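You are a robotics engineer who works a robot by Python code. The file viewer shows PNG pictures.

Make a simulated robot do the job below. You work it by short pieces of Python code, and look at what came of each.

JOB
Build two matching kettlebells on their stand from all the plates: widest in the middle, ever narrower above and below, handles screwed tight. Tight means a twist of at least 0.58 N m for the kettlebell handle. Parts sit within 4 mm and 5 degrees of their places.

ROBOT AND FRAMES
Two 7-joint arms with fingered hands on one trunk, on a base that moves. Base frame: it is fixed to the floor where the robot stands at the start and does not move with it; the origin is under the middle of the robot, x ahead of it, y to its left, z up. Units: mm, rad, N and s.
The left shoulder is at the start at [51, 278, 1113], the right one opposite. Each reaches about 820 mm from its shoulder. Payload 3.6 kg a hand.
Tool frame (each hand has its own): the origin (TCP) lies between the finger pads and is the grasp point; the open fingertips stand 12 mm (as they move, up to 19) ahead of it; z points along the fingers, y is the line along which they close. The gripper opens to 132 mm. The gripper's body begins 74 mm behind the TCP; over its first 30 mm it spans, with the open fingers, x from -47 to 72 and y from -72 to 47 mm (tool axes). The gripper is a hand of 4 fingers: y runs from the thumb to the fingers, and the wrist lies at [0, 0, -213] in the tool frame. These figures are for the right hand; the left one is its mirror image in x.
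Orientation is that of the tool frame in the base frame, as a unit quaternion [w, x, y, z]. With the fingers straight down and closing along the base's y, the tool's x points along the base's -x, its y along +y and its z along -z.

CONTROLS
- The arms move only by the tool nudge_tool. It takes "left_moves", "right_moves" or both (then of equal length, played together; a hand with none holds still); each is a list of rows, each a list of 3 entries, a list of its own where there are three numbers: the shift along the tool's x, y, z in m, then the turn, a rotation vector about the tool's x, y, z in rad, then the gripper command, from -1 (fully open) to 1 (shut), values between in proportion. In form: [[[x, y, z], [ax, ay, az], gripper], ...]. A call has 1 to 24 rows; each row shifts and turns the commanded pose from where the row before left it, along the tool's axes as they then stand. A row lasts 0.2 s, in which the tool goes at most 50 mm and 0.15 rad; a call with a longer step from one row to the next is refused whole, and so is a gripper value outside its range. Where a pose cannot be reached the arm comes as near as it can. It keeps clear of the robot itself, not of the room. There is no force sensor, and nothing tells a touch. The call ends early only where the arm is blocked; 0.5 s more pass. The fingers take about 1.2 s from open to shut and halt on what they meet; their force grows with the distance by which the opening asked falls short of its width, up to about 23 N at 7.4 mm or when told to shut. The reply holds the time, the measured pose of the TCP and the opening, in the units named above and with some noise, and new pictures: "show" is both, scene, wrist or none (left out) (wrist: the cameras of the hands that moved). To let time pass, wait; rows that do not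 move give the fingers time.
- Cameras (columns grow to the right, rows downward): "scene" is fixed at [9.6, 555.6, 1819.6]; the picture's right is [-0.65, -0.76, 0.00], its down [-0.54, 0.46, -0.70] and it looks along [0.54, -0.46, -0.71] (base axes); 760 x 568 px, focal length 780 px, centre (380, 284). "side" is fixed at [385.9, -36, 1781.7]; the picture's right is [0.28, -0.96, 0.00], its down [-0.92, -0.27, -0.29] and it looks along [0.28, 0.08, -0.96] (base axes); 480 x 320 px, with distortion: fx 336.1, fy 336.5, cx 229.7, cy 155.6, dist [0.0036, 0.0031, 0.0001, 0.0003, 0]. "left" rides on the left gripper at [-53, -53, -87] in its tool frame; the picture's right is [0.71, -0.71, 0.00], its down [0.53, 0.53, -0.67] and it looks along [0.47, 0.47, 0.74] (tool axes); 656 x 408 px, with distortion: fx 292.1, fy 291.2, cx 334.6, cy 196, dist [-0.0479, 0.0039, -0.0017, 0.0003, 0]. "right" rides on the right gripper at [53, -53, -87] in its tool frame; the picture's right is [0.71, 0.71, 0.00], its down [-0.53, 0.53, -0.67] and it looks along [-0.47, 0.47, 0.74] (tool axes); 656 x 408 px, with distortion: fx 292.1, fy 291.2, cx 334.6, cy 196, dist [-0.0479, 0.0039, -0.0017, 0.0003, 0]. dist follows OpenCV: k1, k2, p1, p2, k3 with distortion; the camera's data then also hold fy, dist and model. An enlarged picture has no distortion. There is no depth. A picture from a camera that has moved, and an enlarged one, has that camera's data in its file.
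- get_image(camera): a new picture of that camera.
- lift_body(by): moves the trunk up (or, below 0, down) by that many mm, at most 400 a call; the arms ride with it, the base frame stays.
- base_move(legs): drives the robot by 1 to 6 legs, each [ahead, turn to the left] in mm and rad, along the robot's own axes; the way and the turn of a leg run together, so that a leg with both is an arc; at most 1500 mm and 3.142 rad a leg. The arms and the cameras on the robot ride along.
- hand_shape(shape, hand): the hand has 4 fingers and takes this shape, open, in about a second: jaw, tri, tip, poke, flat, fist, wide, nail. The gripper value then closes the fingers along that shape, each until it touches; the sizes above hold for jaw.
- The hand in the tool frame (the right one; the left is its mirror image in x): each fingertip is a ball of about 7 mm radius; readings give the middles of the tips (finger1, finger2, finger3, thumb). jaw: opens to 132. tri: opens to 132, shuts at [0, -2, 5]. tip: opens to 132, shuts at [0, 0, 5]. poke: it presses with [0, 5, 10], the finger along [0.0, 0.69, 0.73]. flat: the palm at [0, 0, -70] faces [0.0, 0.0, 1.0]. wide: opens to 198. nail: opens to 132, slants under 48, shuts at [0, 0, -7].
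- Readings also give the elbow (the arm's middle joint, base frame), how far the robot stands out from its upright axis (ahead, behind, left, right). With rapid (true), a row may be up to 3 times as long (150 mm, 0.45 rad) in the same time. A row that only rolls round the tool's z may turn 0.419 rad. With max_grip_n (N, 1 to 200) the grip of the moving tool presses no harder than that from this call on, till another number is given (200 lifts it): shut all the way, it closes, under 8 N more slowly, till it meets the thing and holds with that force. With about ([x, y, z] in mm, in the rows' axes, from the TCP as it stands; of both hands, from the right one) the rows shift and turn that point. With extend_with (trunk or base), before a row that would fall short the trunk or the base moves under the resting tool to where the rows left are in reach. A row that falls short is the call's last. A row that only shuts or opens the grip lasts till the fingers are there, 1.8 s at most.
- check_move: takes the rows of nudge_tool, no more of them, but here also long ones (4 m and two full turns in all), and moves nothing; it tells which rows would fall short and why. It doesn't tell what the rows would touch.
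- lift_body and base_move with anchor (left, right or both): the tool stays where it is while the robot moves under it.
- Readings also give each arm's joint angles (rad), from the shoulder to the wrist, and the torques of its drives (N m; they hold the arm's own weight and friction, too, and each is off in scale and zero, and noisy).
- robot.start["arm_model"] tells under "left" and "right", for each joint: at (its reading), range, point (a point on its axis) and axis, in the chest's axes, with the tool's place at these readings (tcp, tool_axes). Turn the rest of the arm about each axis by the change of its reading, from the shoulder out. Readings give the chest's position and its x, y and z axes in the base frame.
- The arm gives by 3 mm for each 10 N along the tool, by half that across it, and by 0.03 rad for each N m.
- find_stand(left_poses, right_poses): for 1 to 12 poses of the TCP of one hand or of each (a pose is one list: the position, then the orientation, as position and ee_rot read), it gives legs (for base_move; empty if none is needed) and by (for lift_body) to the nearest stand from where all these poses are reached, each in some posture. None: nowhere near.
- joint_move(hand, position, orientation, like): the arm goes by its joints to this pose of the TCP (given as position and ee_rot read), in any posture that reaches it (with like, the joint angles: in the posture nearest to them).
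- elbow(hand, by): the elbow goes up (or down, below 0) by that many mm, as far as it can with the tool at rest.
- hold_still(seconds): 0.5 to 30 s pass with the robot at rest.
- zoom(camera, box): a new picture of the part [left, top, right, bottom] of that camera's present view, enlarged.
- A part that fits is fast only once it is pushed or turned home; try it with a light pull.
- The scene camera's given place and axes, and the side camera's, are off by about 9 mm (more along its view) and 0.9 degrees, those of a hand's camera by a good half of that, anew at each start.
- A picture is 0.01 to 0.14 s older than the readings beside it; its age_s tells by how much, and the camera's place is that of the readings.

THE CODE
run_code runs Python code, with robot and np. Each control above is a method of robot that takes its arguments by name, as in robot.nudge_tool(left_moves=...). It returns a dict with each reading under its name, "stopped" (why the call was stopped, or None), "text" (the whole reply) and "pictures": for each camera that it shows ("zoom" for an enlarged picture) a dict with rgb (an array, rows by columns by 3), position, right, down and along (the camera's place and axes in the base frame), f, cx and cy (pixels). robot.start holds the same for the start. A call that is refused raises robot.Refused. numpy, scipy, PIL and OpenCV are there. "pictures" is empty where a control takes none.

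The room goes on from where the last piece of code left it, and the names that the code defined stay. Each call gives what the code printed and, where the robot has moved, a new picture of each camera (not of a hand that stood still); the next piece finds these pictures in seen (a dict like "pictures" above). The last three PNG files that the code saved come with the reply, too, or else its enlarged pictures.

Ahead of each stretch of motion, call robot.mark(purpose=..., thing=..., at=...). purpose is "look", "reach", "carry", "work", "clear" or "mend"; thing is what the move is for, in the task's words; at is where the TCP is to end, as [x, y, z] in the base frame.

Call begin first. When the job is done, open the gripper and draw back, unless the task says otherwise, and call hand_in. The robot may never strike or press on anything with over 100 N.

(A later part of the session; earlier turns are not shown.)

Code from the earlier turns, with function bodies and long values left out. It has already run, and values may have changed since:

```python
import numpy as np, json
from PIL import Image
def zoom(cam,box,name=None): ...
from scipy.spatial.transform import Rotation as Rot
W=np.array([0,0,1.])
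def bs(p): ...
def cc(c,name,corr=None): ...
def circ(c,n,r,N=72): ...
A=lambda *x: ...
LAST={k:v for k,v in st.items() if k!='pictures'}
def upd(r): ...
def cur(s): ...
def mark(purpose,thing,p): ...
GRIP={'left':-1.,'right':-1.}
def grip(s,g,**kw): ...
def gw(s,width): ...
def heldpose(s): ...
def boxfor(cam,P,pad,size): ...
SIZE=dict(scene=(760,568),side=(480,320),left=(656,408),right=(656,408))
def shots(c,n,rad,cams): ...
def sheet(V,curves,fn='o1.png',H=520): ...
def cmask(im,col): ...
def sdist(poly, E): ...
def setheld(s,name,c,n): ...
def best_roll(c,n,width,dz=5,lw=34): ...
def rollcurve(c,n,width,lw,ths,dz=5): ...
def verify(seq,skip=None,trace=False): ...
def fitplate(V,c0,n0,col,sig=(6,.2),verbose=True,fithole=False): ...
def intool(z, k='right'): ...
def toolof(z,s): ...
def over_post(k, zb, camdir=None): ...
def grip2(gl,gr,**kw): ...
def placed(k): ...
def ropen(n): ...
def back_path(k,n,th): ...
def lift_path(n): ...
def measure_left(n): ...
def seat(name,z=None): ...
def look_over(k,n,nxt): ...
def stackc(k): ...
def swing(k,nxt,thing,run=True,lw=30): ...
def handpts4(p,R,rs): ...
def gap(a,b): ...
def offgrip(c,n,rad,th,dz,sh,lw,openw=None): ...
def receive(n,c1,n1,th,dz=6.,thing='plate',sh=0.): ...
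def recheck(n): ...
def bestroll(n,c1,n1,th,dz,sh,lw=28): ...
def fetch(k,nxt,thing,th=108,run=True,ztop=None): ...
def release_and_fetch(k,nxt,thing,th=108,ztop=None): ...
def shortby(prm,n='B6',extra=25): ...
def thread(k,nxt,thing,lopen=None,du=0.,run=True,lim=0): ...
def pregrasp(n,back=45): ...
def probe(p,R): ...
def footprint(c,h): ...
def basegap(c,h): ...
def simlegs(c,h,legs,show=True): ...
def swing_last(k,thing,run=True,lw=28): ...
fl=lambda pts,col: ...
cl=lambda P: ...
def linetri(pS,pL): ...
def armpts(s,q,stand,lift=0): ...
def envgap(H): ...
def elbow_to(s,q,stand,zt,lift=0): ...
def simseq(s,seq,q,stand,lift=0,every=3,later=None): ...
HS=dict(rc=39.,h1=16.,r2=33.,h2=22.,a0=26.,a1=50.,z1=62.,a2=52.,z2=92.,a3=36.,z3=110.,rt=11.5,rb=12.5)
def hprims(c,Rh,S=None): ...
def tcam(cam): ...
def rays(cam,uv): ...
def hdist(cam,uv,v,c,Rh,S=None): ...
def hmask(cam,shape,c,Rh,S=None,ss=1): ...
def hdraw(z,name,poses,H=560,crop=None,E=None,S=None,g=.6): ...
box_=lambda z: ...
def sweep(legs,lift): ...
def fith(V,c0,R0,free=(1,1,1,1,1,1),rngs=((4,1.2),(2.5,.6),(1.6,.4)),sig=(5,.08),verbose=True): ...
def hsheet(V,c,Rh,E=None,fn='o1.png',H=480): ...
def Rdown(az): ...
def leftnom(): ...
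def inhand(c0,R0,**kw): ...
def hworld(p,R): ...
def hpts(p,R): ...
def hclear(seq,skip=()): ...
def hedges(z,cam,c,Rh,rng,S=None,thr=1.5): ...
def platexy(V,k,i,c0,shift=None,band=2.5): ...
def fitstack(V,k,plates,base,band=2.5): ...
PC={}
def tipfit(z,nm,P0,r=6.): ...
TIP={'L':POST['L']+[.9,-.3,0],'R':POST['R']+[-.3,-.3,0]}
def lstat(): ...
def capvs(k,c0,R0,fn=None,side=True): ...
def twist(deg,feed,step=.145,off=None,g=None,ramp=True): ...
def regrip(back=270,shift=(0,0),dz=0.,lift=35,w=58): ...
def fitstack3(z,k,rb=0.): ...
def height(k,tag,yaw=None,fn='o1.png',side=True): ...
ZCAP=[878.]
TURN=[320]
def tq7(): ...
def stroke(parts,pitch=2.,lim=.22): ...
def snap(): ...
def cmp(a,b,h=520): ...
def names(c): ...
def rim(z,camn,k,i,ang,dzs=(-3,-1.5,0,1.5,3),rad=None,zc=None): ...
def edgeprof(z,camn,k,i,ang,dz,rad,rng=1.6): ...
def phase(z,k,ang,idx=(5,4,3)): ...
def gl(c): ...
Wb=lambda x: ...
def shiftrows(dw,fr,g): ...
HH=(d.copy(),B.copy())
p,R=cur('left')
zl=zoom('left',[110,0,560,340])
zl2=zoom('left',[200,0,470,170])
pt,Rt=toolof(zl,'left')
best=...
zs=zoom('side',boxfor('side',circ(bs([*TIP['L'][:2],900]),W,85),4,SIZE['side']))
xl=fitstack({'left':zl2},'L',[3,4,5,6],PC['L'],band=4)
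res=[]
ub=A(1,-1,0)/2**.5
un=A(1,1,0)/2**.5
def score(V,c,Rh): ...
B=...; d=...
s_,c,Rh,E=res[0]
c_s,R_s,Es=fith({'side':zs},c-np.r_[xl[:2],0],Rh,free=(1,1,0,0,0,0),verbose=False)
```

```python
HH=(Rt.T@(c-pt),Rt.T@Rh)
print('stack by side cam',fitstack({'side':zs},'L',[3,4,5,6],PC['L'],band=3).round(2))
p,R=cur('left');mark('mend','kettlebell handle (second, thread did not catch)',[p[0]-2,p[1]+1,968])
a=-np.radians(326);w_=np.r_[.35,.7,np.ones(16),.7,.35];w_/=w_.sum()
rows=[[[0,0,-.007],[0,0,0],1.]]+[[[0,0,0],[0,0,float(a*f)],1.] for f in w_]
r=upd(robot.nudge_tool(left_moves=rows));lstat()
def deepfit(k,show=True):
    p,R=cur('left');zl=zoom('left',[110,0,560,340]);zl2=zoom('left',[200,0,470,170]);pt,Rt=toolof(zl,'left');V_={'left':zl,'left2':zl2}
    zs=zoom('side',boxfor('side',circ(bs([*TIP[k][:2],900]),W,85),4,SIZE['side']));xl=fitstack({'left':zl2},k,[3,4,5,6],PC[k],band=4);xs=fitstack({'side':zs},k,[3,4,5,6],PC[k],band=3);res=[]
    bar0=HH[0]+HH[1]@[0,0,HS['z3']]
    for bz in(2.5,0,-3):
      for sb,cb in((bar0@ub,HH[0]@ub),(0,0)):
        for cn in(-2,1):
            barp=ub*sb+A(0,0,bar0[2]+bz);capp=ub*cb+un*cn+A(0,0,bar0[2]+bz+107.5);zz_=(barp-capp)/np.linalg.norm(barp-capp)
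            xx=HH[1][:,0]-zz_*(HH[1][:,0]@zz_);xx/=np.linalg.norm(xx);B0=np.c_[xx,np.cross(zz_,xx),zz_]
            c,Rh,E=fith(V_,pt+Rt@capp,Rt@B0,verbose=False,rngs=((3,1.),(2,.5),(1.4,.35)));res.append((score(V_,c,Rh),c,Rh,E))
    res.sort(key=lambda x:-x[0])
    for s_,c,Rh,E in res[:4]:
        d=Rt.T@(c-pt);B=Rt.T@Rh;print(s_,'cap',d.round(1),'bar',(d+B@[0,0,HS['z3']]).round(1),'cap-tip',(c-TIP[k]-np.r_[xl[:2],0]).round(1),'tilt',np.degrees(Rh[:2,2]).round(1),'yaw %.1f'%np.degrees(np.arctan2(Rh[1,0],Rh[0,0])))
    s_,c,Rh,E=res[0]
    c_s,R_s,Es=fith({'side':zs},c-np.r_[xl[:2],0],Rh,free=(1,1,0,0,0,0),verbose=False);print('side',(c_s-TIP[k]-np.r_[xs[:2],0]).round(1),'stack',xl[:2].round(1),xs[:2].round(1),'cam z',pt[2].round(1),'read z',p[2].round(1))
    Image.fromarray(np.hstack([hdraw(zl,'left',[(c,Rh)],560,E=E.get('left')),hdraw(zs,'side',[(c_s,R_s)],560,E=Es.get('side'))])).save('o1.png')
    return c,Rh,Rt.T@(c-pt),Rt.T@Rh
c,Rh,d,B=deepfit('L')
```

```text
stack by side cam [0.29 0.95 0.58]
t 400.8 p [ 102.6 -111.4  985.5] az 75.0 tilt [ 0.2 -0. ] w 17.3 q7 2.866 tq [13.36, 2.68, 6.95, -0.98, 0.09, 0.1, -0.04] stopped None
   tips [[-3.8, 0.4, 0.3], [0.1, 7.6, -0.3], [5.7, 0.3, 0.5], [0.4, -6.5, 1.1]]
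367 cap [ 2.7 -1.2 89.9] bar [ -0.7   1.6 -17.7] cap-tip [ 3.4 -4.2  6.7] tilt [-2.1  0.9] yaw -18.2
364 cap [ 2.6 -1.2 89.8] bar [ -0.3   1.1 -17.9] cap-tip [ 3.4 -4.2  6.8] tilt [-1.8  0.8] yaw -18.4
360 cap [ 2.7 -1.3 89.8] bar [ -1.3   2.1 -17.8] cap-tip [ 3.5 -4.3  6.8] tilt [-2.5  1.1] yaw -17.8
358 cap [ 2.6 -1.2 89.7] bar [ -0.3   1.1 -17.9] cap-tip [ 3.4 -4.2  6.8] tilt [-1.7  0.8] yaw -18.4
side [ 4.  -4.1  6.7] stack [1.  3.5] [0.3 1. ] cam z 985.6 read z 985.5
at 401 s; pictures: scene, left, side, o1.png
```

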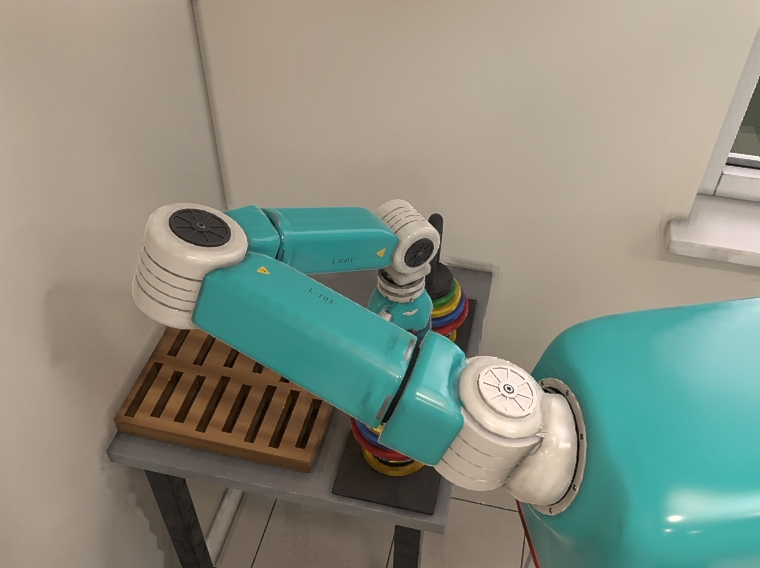

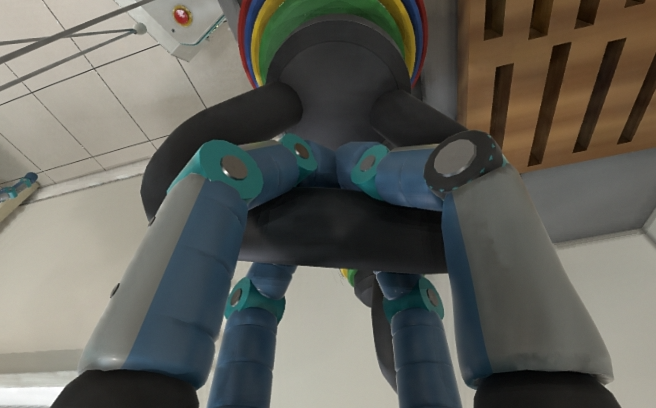

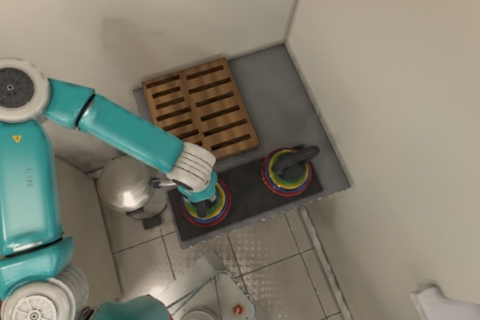

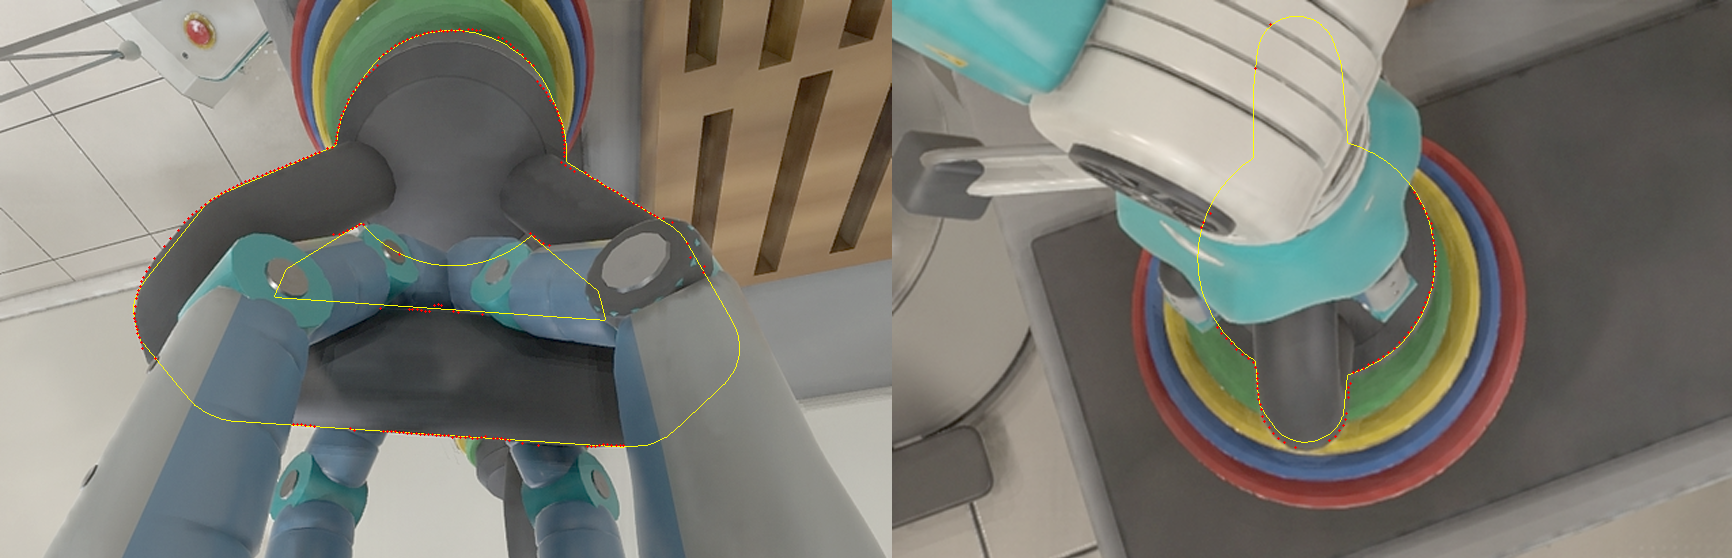

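```python
HH=(d.copy(),B.copy())
r=upd(robot.nudge_tool(left_moves=shiftrows([-3.4,4.0,-3.5],(.5,.5),1)));lstat()
c,Rh,d,B=deepfit('L')
```

```text
t 401.7 p [  98. -108.  982.] az 75.1 tilt [0.2 0.2] w 16.8 q7 2.887 tq [14.09, 3.36, 6.95, -0.27, 0.1, 0.1, -0.05] stopped None
   tips [[-3.8, 0.4, 0.3], [-0.1, 6.8, 1.2], [5.7, 0.3, 0.5], [0.4, -6.5, 1.1]]
351 cap [ 2.6 -1.3 90. ] bar [ -0.3   1.6 -17.6] cap-tip [0.1 0.4 3.3] tilt [-2.   0.4] yaw -18.3
348 cap [ 2.6 -1.3 90. ] bar [ -0.4   1.7 -17.6] cap-tip [0.1 0.4 3.3] tilt [-2.1  0.4] yaw -18.2
347 cap [ 2.6 -1.3 89.9] bar [ -0.2   1.3 -17.7] cap-tip [0.  0.4 3.4] tilt [-1.9  0.4] yaw -18.4
345 cap [ 2.6 -1.3 90. ] bar [ -0.3   1.5 -17.6] cap-tip [0.1 0.4 3.3] tilt [-2.   0.4] yaw -18.3
side [0.4 0.7 3.3] stack [0.9 2.9] [0.3 1. ] cam z 982.3 read z 982.0
at 402 s; pictures: scene, left, side, o1.png
```

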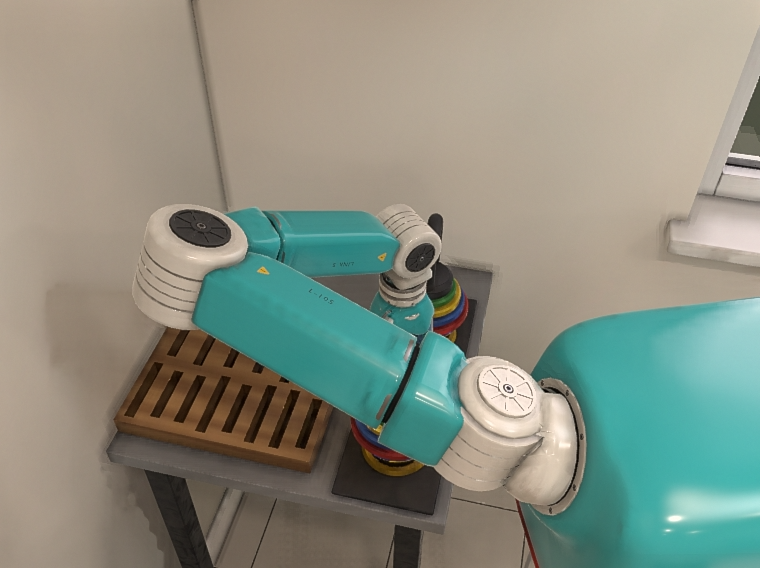

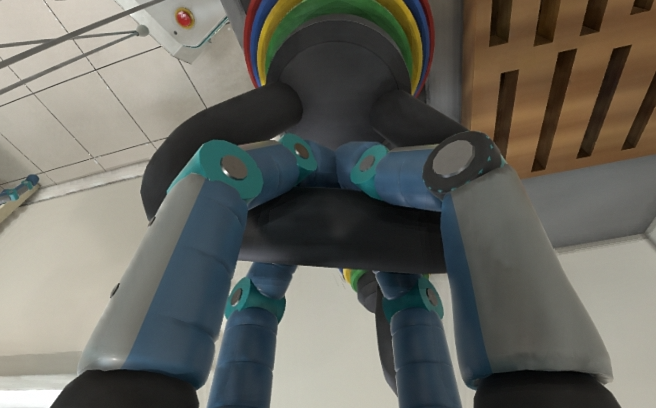

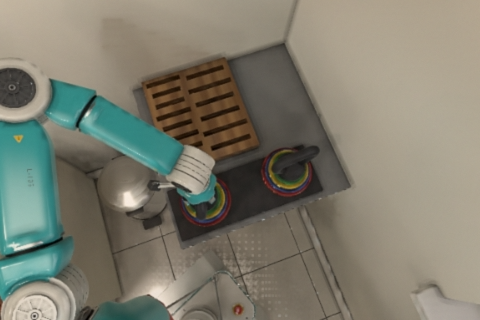

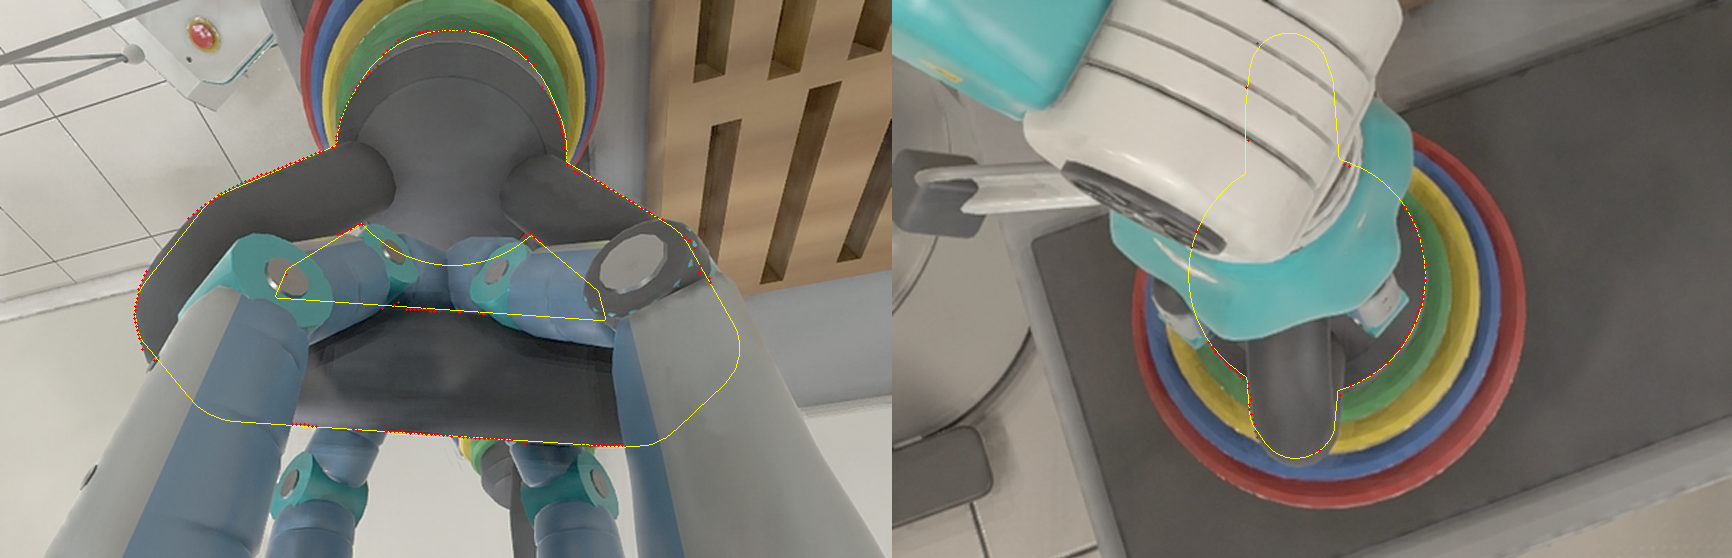

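```python
HH=(d.copy(),B.copy());p,R=cur('left');sh=R@A(d[0],d[1],0)
r=upd(robot.nudge_tool(left_moves=shiftrows([0,-.3,-8],(.5,.5),1)+shiftrows([sh[0],sh[1],-9.5],(.35,.35,.3),1)));lstat()
HH=(A(0,0,87),Rot.from_rotvec([0,0,0]).as_matrix()@HH[1])
c,Rh,d,B=deepfit('L')
```

```text
t 403.2 p [ 103.4 -112.3  967.9] az 75.1 tilt [0.1 0.1] w 16.8 q7 2.882 tq [10.49, 1.42, 4.92, 1.29, 0.86, -0.43, -0.06] stopped None
   tips [[-3.8, 0.4, 0.3], [-0.6, 6.2, 0.1], [5.7, 0.3, 0.5], [0.4, -6.5, 1.1]]
335 cap [-1.2  1.3 88.7] bar [  0.3   1.1 -19. ] cap-tip [ 0.3 -0.9 -9.1] tilt [ 0.6 -0.7] yaw -18.3
333 cap [-1.2  1.3 88.8] bar [  0.1   1.4 -18.9] cap-tip [ 0.3 -0.9 -9.2] tilt [ 0.5 -0.7] yaw -18.1
330 cap [-1.2  1.3 88.8] bar [ -0.1   1.5 -18.9] cap-tip [ 0.3 -0.9 -9.1] tilt [ 0.3 -0.7] yaw -18.0
330 cap [-1.2  1.3 88.8] bar [  0.2   1.2 -18.9] cap-tip [ 0.3 -0.8 -9.1] tilt [ 0.6 -0.7] yaw -18.2
side [ 1.4 -0.7 -9.1] stack [1.1 3.4] [0.  0.9] cam z 968.6 read z 967.9
at 403 s; pictures: scene, left, side, o1.png
```

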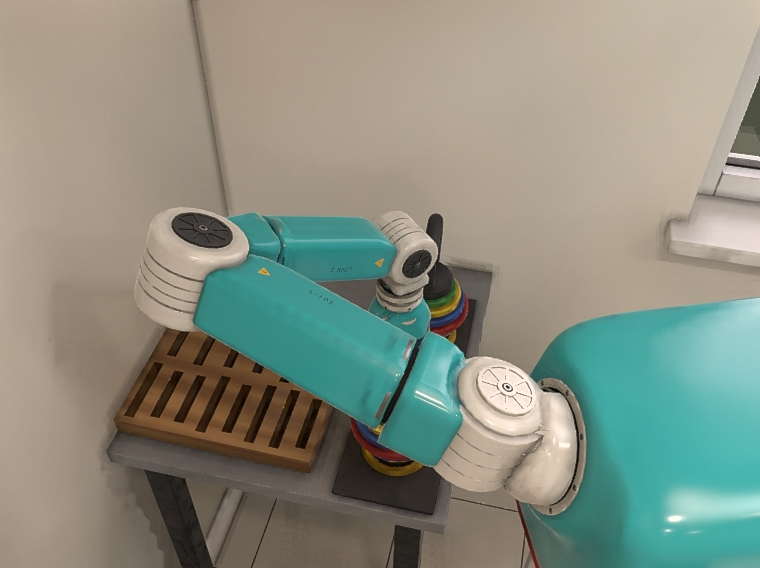

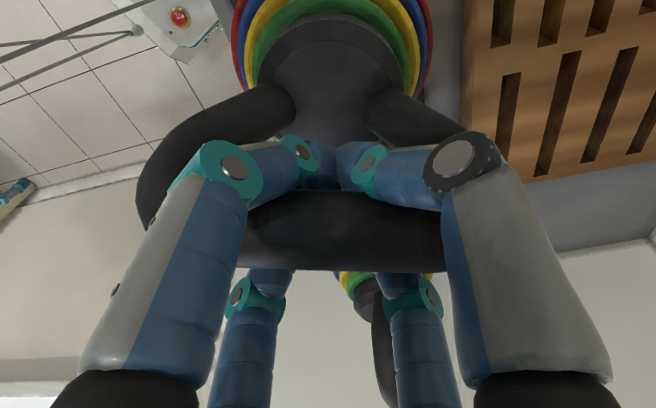

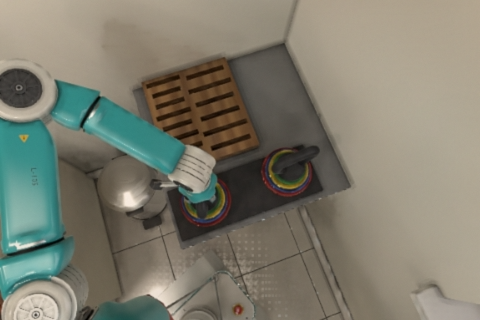

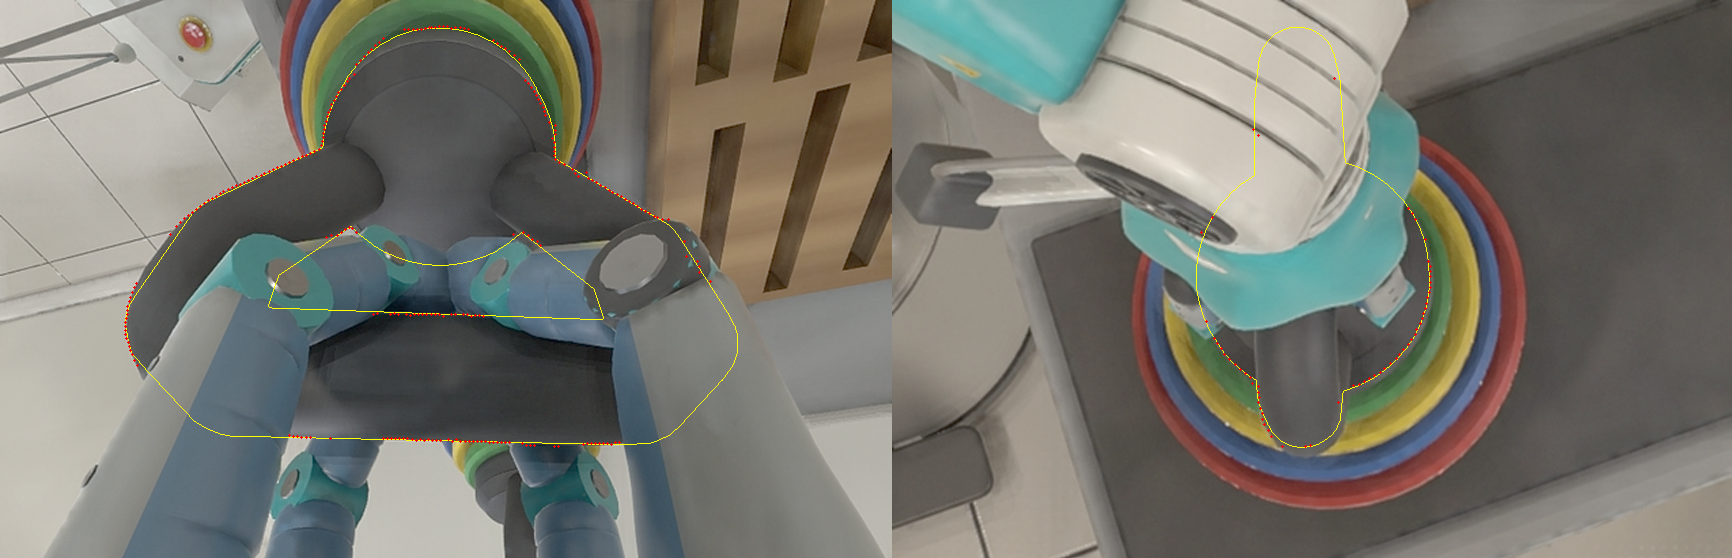

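```python
HH=(d.copy(),B.copy());p,R=cur('left');mark('work','kettlebell handle (screw tight)',[p[0],p[1],p[2]-3])
OFF=A(-.4,1.0,0)
twist(328,3,step=.3);TURN[0]=328;lstat()
c,Rh,d,B=deepfit('L')
```

```text
t 407.9 p [ 100.2 -109.9  963.2] az 106.9 tilt [-0.2 -0.3] w 16.0 q7 -2.833 tq [10.05, 1.77, 4.71, 0.61, 0.45, -0.32, -0.23] stopped None
   tips [[-3.8, 0.4, 0.3], [0.2, 6.3, 1.1], [5.7, 0.3, 0.5], [0.4, -6.5, 1.1]]
347 cap [ 0.   0.6 86.1] bar [ -0.3   2.5 -21.5] cap-tip [  0.6  -1.3 -12. ] tilt [-0.3 -0.6] yaw 17.9
343 cap [ 0.   0.6 86.2] bar [ -0.3   2.6 -21.5] cap-tip [  0.6  -1.3 -12. ] tilt [-0.3 -0.7] yaw 17.9
307 cap [ 0.6  1.7 84.8] bar [ -0.5  -0.4 -22.8] cap-tip [  0.6  -2.6 -10.7] tilt [0.3 1.5] yaw 17.2
302 cap [ 0.2  0.9 87.6] bar [ -0.5   3.2 -20. ] cap-tip [  0.6  -1.7 -13.5] tilt [-0.6 -0.7] yaw 18.2
side [  1.7  -0.9 -12. ] stack [-0.4  4.7] [0.1 1. ] cam z 963.1 read z 963.2
at 408 s; pictures: scene, left, side, o1.png
```

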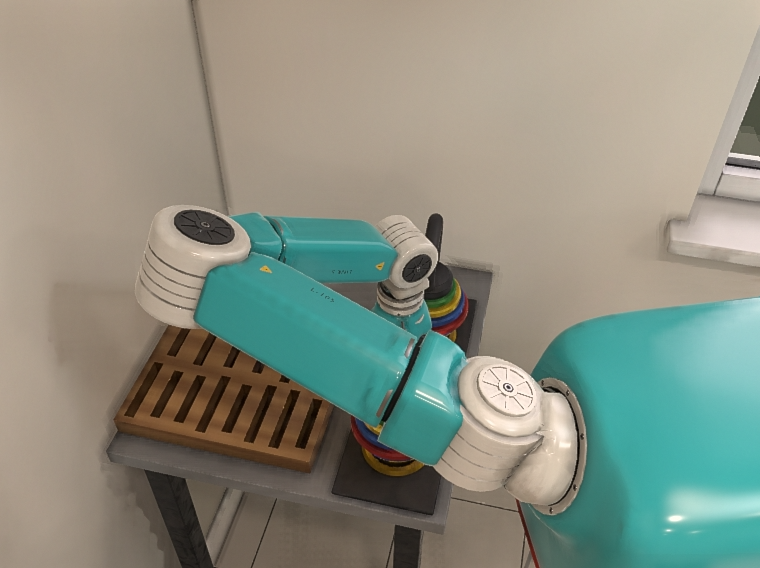

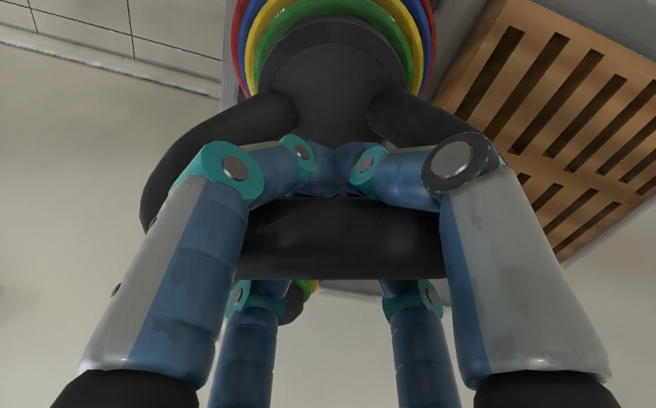

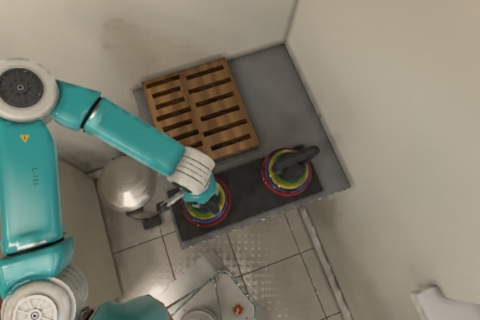

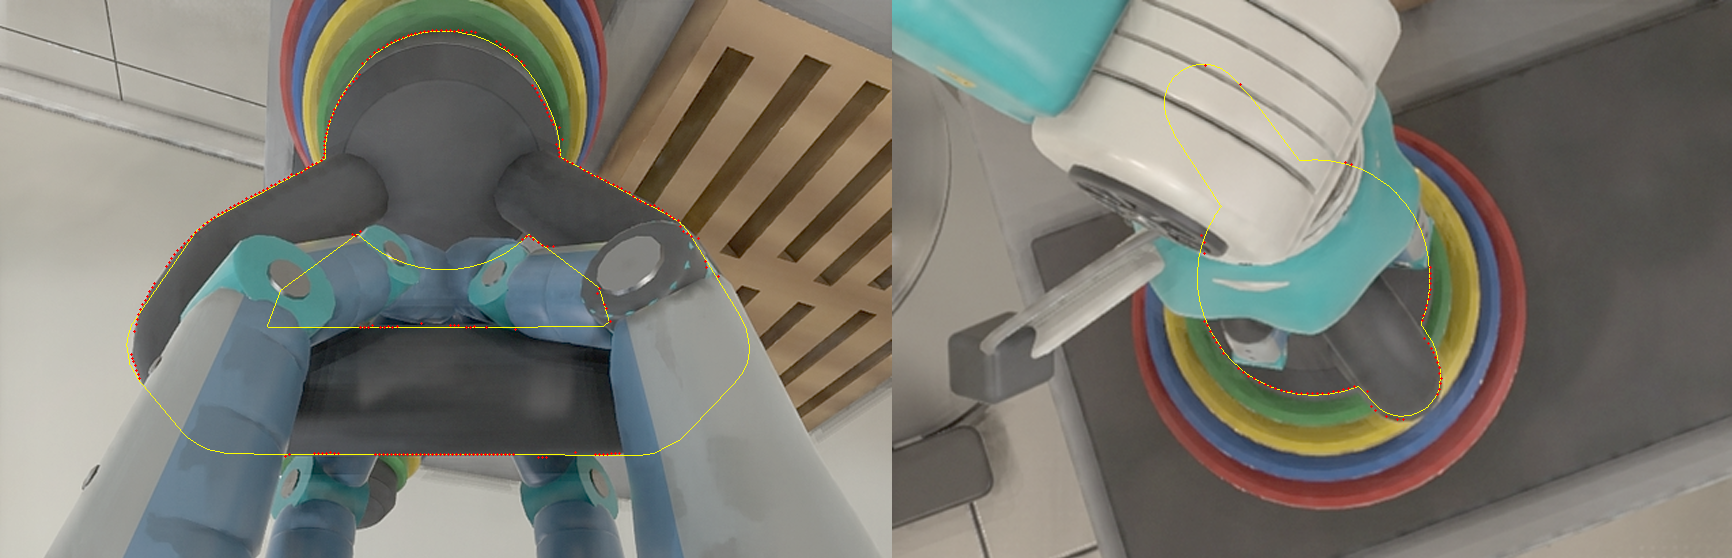

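```python
regrip(270,shift=(0,1.2),dz=-23.5,lift=58);lstat()
ZCAP[0]=877.5;OFF=A(0,0,0)
bar,rec=height('L','328 open',yaw=18)
```

```text
t 413.0 p [  99.9 -110.7  985. ] az 17.2 tilt [0.1 0.2] w 57.5 q7 1.854 tq [10.77, 1.33, 4.25, -0.29, 0.06, 0.02, -0.11] stopped None
   tips [[-36.1, -0.1, 5.1], [0.1, 36.5, 5.4], [35.1, -0.5, 5.7], [-0.4, -36.2, 5.4]]
{'tag': '328 open', 'read': 878.3, 'campose': 877.5, 'rel': 877.9, 'side': 878.4, 'yaw': 17.7, 'az': 17.0}
   bar in hand [ 1.2 -2.5 -0.9] roll 44.6 cap-tip [ -0.8  -1.2 -11.1] tilt [0.5 0.3]
at 413 s; pictures: scene, left, side, o1.png
```

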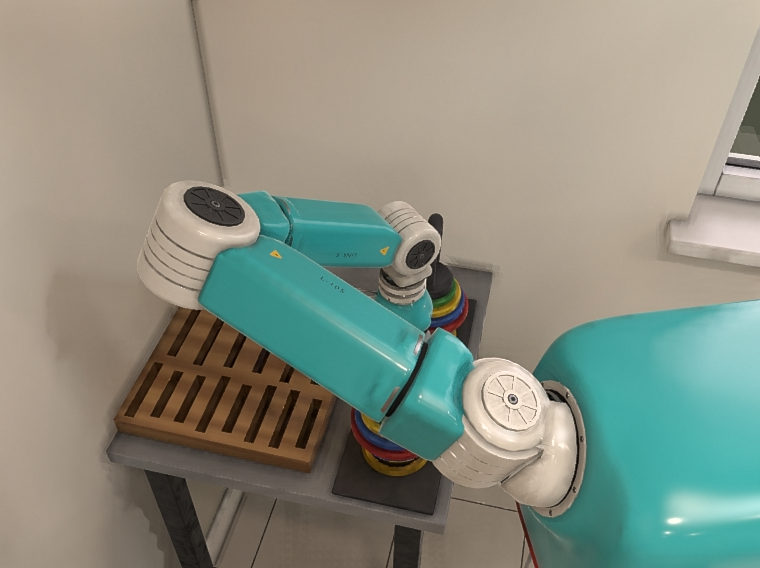

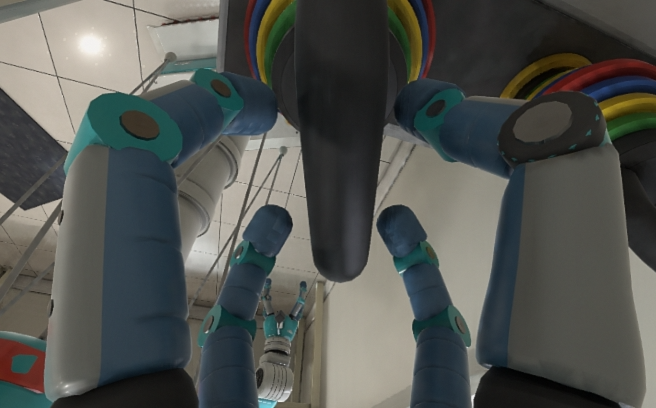

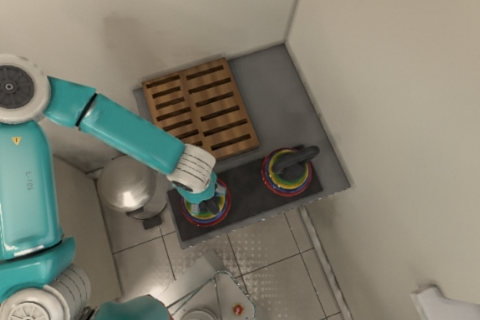

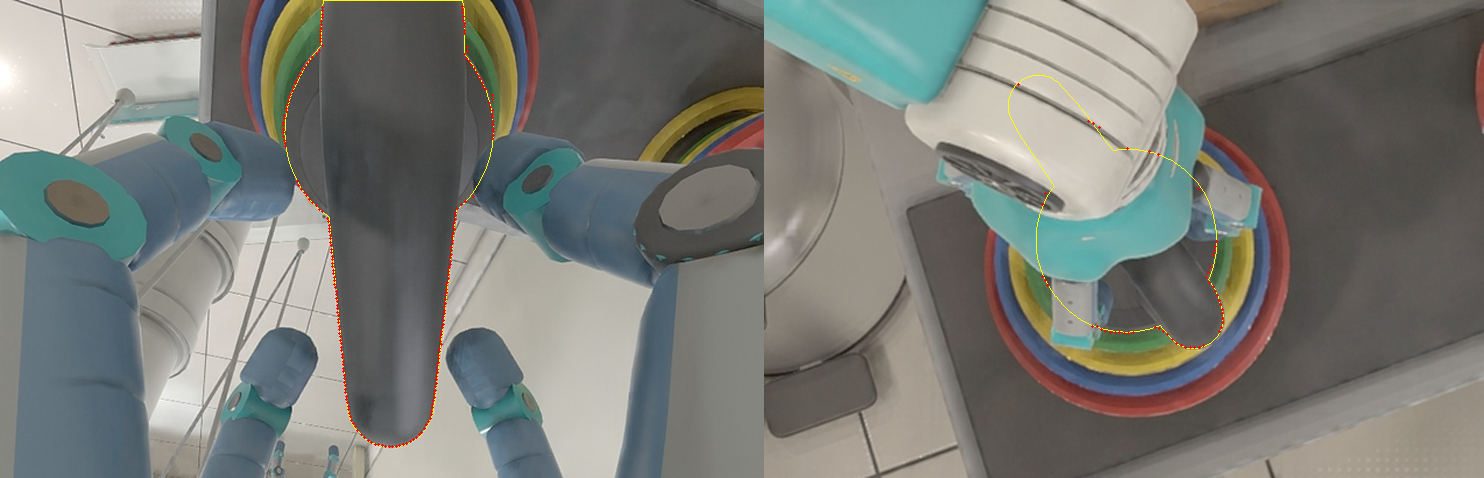

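```python
g35=gw('left',35)
r=upd(robot.nudge_tool(left_moves=[[[.0010,-.0020,-.0025],[0,0,0],gw('left',48)],[[0,0,0],[0,0,0],g35]]));GRIP['left']=g35;lstat()
t=stroke([270]);print(t)
ZCAP[0]=876.5
bar,rec=height('L','%d held'%TURN[0],yaw=18-270)
```

```text
t 415.3 p [ 100.  -112.9  986.6] az 17.2 tilt [-0.1  0.2] w 37.1 q7 1.843 tq [11.94, 1.16, 5.59, -1.37, -0.23, 0.06, -0.1] stopped None
   tips [[-22.6, -0.1, 3.3], [-0.2, 21.8, 4.3], [23.7, 0.1, 5.3], [-0.2, -22.0, 3.7]]
598 tq7 -0.19 q7 -2.861 z 984.9 w 37.1 tq1 12.54
False
{'tag': '598 held', 'read': 876.9, 'campose': 876.0, 'rel': 876.9, 'side': 872.8, 'yaw': 108.3, 'az': 107.0}
   bar in hand [-1.3 -1.5  0.4] roll 43.6 cap-tip [  0.4  -2.5 -12.1] tilt [-0.6  0.8]
at 419 s; pictures: scene, left, side, o1.png
```

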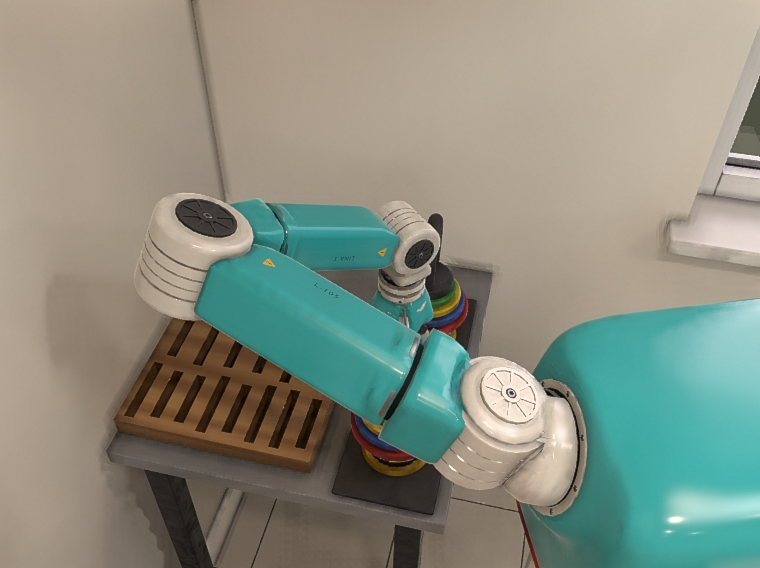

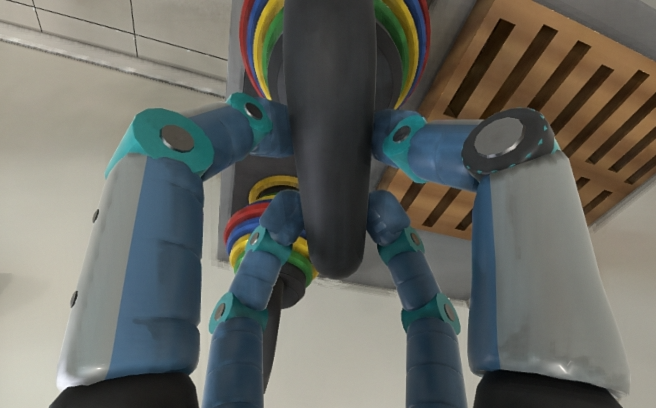

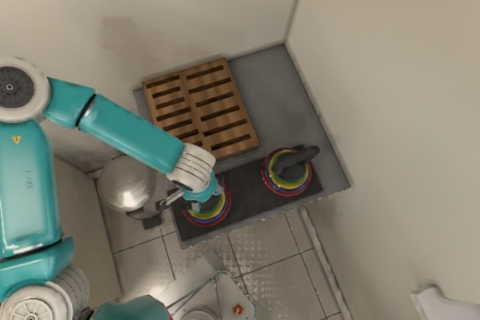

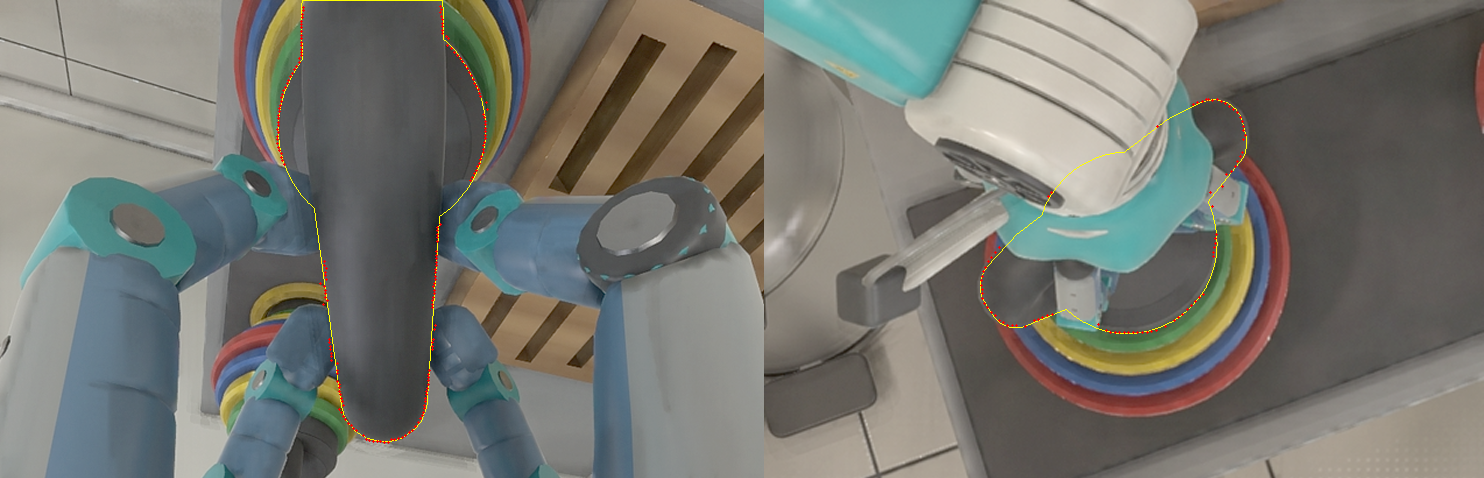

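```python
regrip(270);lstat()
bar,rec=height('L','598 open',yaw=108)
if np.hypot(*bar[:2])<3.5 and -2<bar[2]<5:
    grip('left',g35);print(tq7(),LAST['left_grip_width'])
    t=stroke([160,110]);print(t)
    ZCAP[0]=875.8
    bar,rec=height('L','%d held'%TURN[0],yaw=108-(TURN[0]-598))
```

```text
t 424.1 p [ 100.1 -113.7  984.8] az 17.1 tilt [-0.1 -0. ] w 58.1 q7 1.834 tq [10.39, 0.77, 4.13, -0.47, 0.02, -0.03, -0.08] stopped None
   tips [[-36.2, 0.1, 5.1], [-0.5, 35.9, 4.4], [35.4, 0.2, 5.1], [-0.3, -36.4, 4.9]]
{'tag': '598 open', 'read': 874.9, 'campose': 875.3, 'rel': 876.6, 'side': 871.8, 'yaw': 108.7, 'az': 17.0}
   bar in hand [0.2 1.9 2.3] roll 43.4 cap-tip [ -0.6  -1.2 -12.4] tilt [-0.4  0.6]
-0.16 38.7
758 tq7 -0.24 q7 -0.953 z 984.2 w 38.5 tq1 11.66
868 tq7 -0.21 q7 -2.868 z 982.5 w 38.4 tq1 11.5
False
{'tag': '868 held', 'read': 873.5, 'campose': 874.1, 'rel': 874.7, 'side': 875.0, 'yaw': -161.6, 'az': 107.0}
   bar in hand [ 1.6 -1.   1.3] roll 43.4 cap-tip [  0.3  -1.4 -14.3] tilt [ 1.2 -0.9]
at 430 s; pictures: scene, side, o1.png
```

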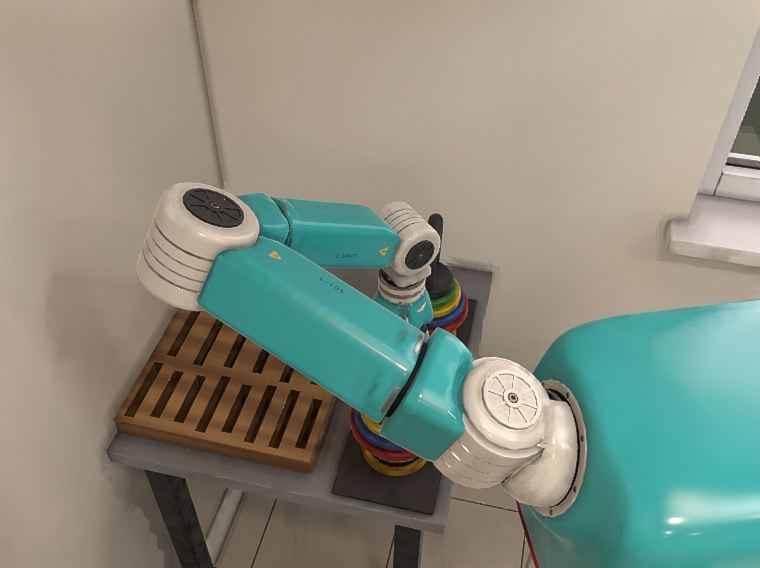

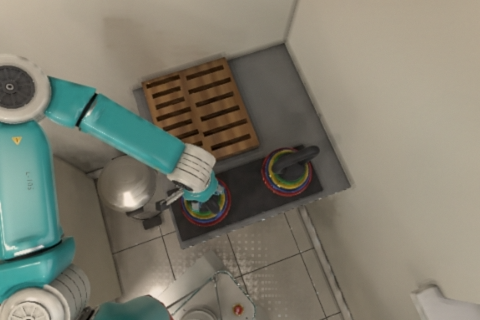

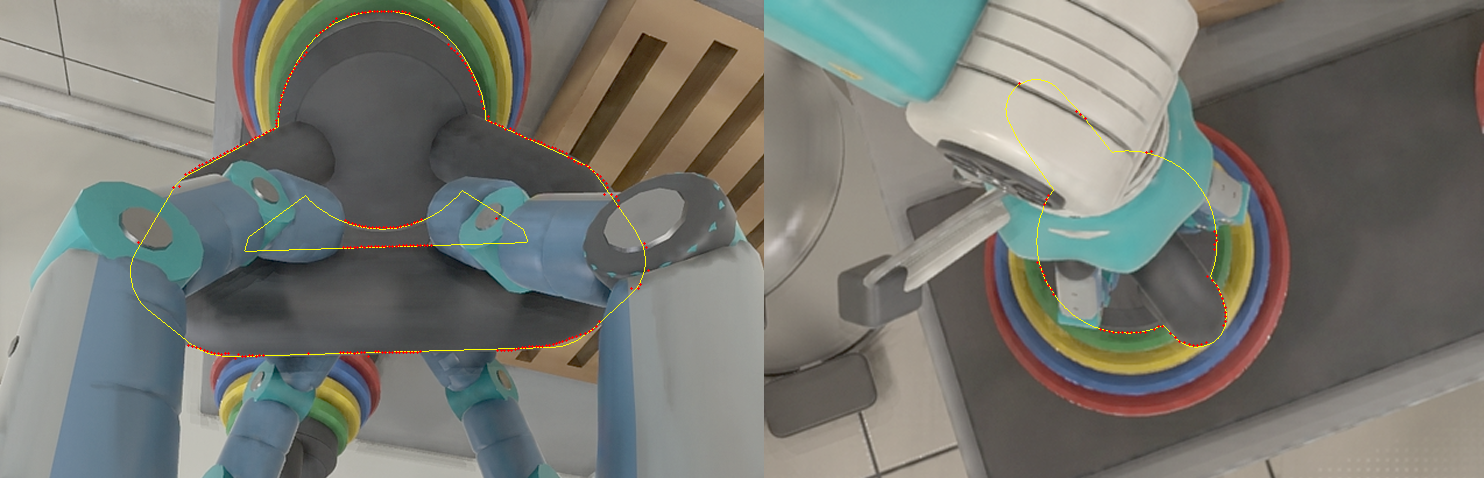

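```python
regrip(270);lstat()
bar,rec=height('L','868 open',yaw=-161.6);BASE7=[tq7()]
if np.hypot(*bar[:2])<3.5 and -2<bar[2]<5:
    grip('left',g35);print(tq7(),LAST['left_grip_width']);BASE7.append(tq7())
    t=stroke([70,60,50,40,25,25],lim=.24);print(t)
    ZCAP[0]=875.
    bar,rec=height('L','%d held'%TURN[0],yaw=-161.6-(TURN[0]-868)+(5 if t else 0));lstat()
```

```text
t 435.8 p [ 102.7 -114.6  984.3] az 16.8 tilt [0. 0.] w 56.9 q7 1.827 tq [9.94, -0.3, 3.98, -1.07, 0.01, -0.06, -0.08] stopped None
   tips [[-35.4, 0.4, 4.8], [-0.3, 34.6, 6.1], [35.7, 0.7, 4.7], [-0.6, -35.4, 4.0]]
{'tag': '868 open', 'read': 874.0, 'campose': 874.3, 'rel': 875.2, 'side': 873.7, 'yaw': -160.9, 'az': 17.0}
   bar in hand [ 0.6 -0.1  2.6] roll 42.7 cap-tip [ -0.7  -1.1 -13.8] tilt [0.2 0.1]
-0.11 38.3
938 tq7 -0.11 q7 0.618 z 982.8 w 37.9 tq1 11.33
998 tq7 -0.21 q7 -0.426 z 982.5 w 36.6 tq1 10.98
1048 tq7 -0.13 q7 -1.299 z 982.3 w 37.4 tq1 12.41
1088 tq7 -0.22 q7 -1.991 z 982.0 w 37.7 tq1 11.54
1113 tq7 -0.45 q7 -2.424 z 980.6 w 37.3 tq1 12.25
True
{'tag': '1113 held', 'read': 873.2, 'campose': 873.8, 'rel': 874.6, 'side': 873.2, 'yaw': -42.0, 'az': 133.0}
   bar in hand [-2.6 -2.8 -0.2] roll 39.6 cap-tip [  1.   -2.  -14.4] tilt [-1.3  1.4]
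t 443.8 p [ 101.9 -112.3  980.6] az 132.6 tilt [0.  0.4] w 37.3 q7 -2.424 tq [12.25, 0.79, 5.54, -1.44, -0.61, 0.38, -0.45] stopped None
   tips [[-25.0, 0.0, 4.2], [-0.6, 22.5, 4.5], [24.4, 0.0, 4.2], [-0.7, -20.8, 5.0]]
at 444 s; pictures: scene, left, side, o1.png
```

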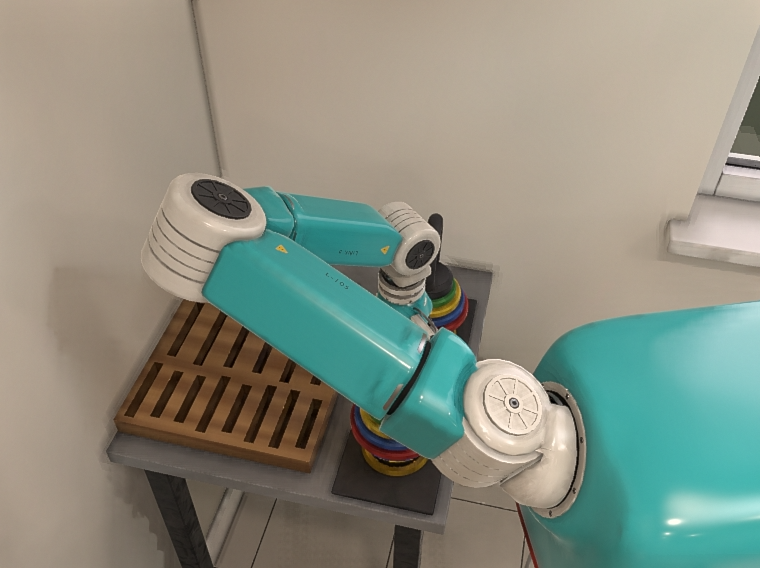

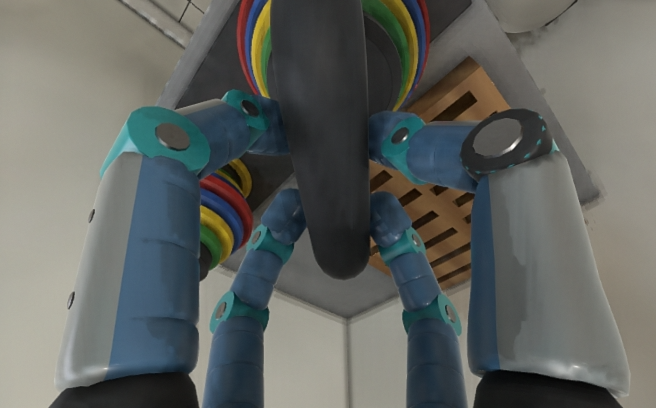

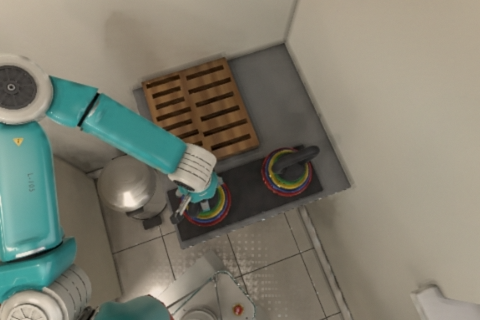

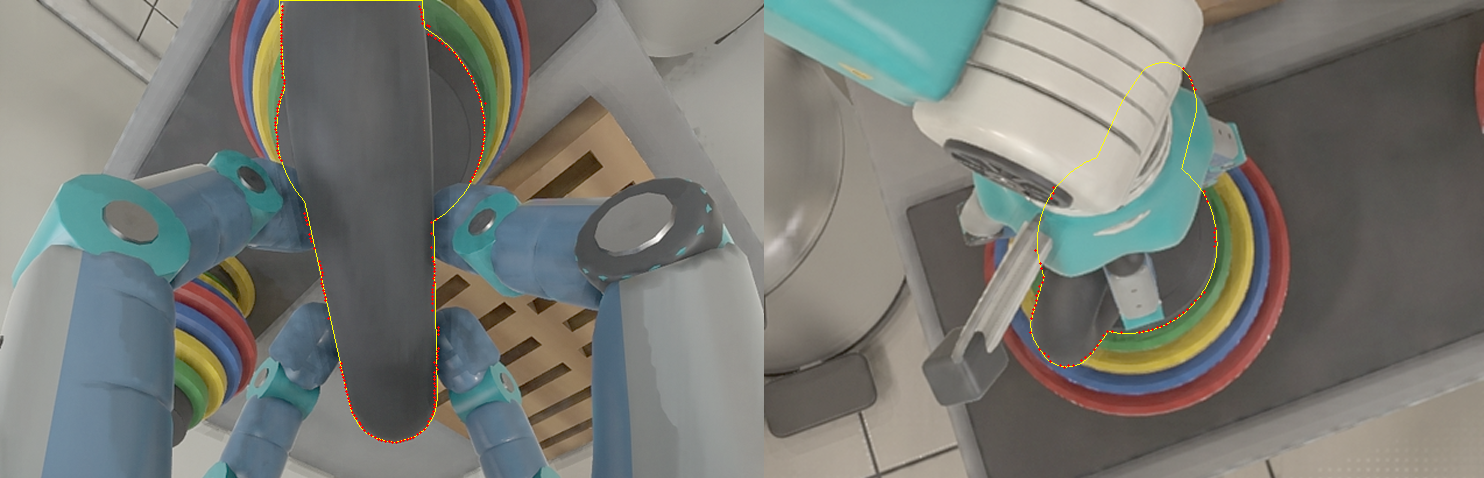

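```python
def snapL(): return zoom('scene',[345,400,445,480])
angL=np.radians(np.arange(25,95,.1))
s0=snapL();print(phase(s0,'L',angL,(3,4)))
q0=LAST['left_joint angles'][6]
for a_ in(10,5):
    twist(a_,0);TURN[0]+=a_;s1=snapL();print(TURN[0],tq7(),LAST['left_joint angles'][6],'lag',round(np.radians(TURN[0]-1113)-(q0-LAST['left_joint angles'][6]),3),phase(s1,'L',angL,(3,4)),LAST['left_fingertips'])
    if tq7()<-.95: break
bar,rec=height('L','%d held'%TURN[0],yaw=-42-.7*(TURN[0]-1113));lstat()
im=np.array(Image.open('o1.png'));c_=cmp(s0,s1,400);w=min(im.shape[1],c_.shape[1]);Image.fromarray(np.vstack([im[:,:w],c_[:,:w]])).save('o1.png')
```

```text
[(0.018, -0.23), (0.053, -2.63)]
1123 -0.48 -2.597 lag 0.002 [(0.009, -0.87), (0.056, -2.71)] [[-25.1, 0.2, 5.2], [-0.6, 22.5, 4.5], [24.4, 0.0, 4.2], [-0.7, -20.8, 5.0]]
1128 -0.32 -2.684 lag 0.002 [(0.013, -0.57), (0.054, -2.8)] [[-25.1, 0.2, 5.2], [-0.6, 22.5, 4.5], [24.4, 0.0, 4.2], [-0.7, -20.8, 5.0]]
{'tag': '1128 held', 'read': 873.1, 'campose': 873.3, 'rel': 874.4, 'side': 873.7, 'yaw': -57.0, 'az': 118.0}
   bar in hand [-2.6 -2.5 -0. ] roll 39.7 cap-tip [  0.8  -2.3 -14.6] tilt [-0.9  1.5]
t 445.4 p [ 102.1 -112.5  980.7] az 117.6 tilt [-0.1  0.1] w 37.0 q7 -2.684 tq [12.87, 1.34, 5.67, -1.43, -0.49, 0.05, -0.32] stopped None
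   tips [[-25.1, 0.2, 5.2], [-0.6, 22.5, 4.5], [24.4, 0.0, 4.2], [-0.7, -20.8, 5.0]]
at 445 s; pictures: scene, left, side, o1.png
```

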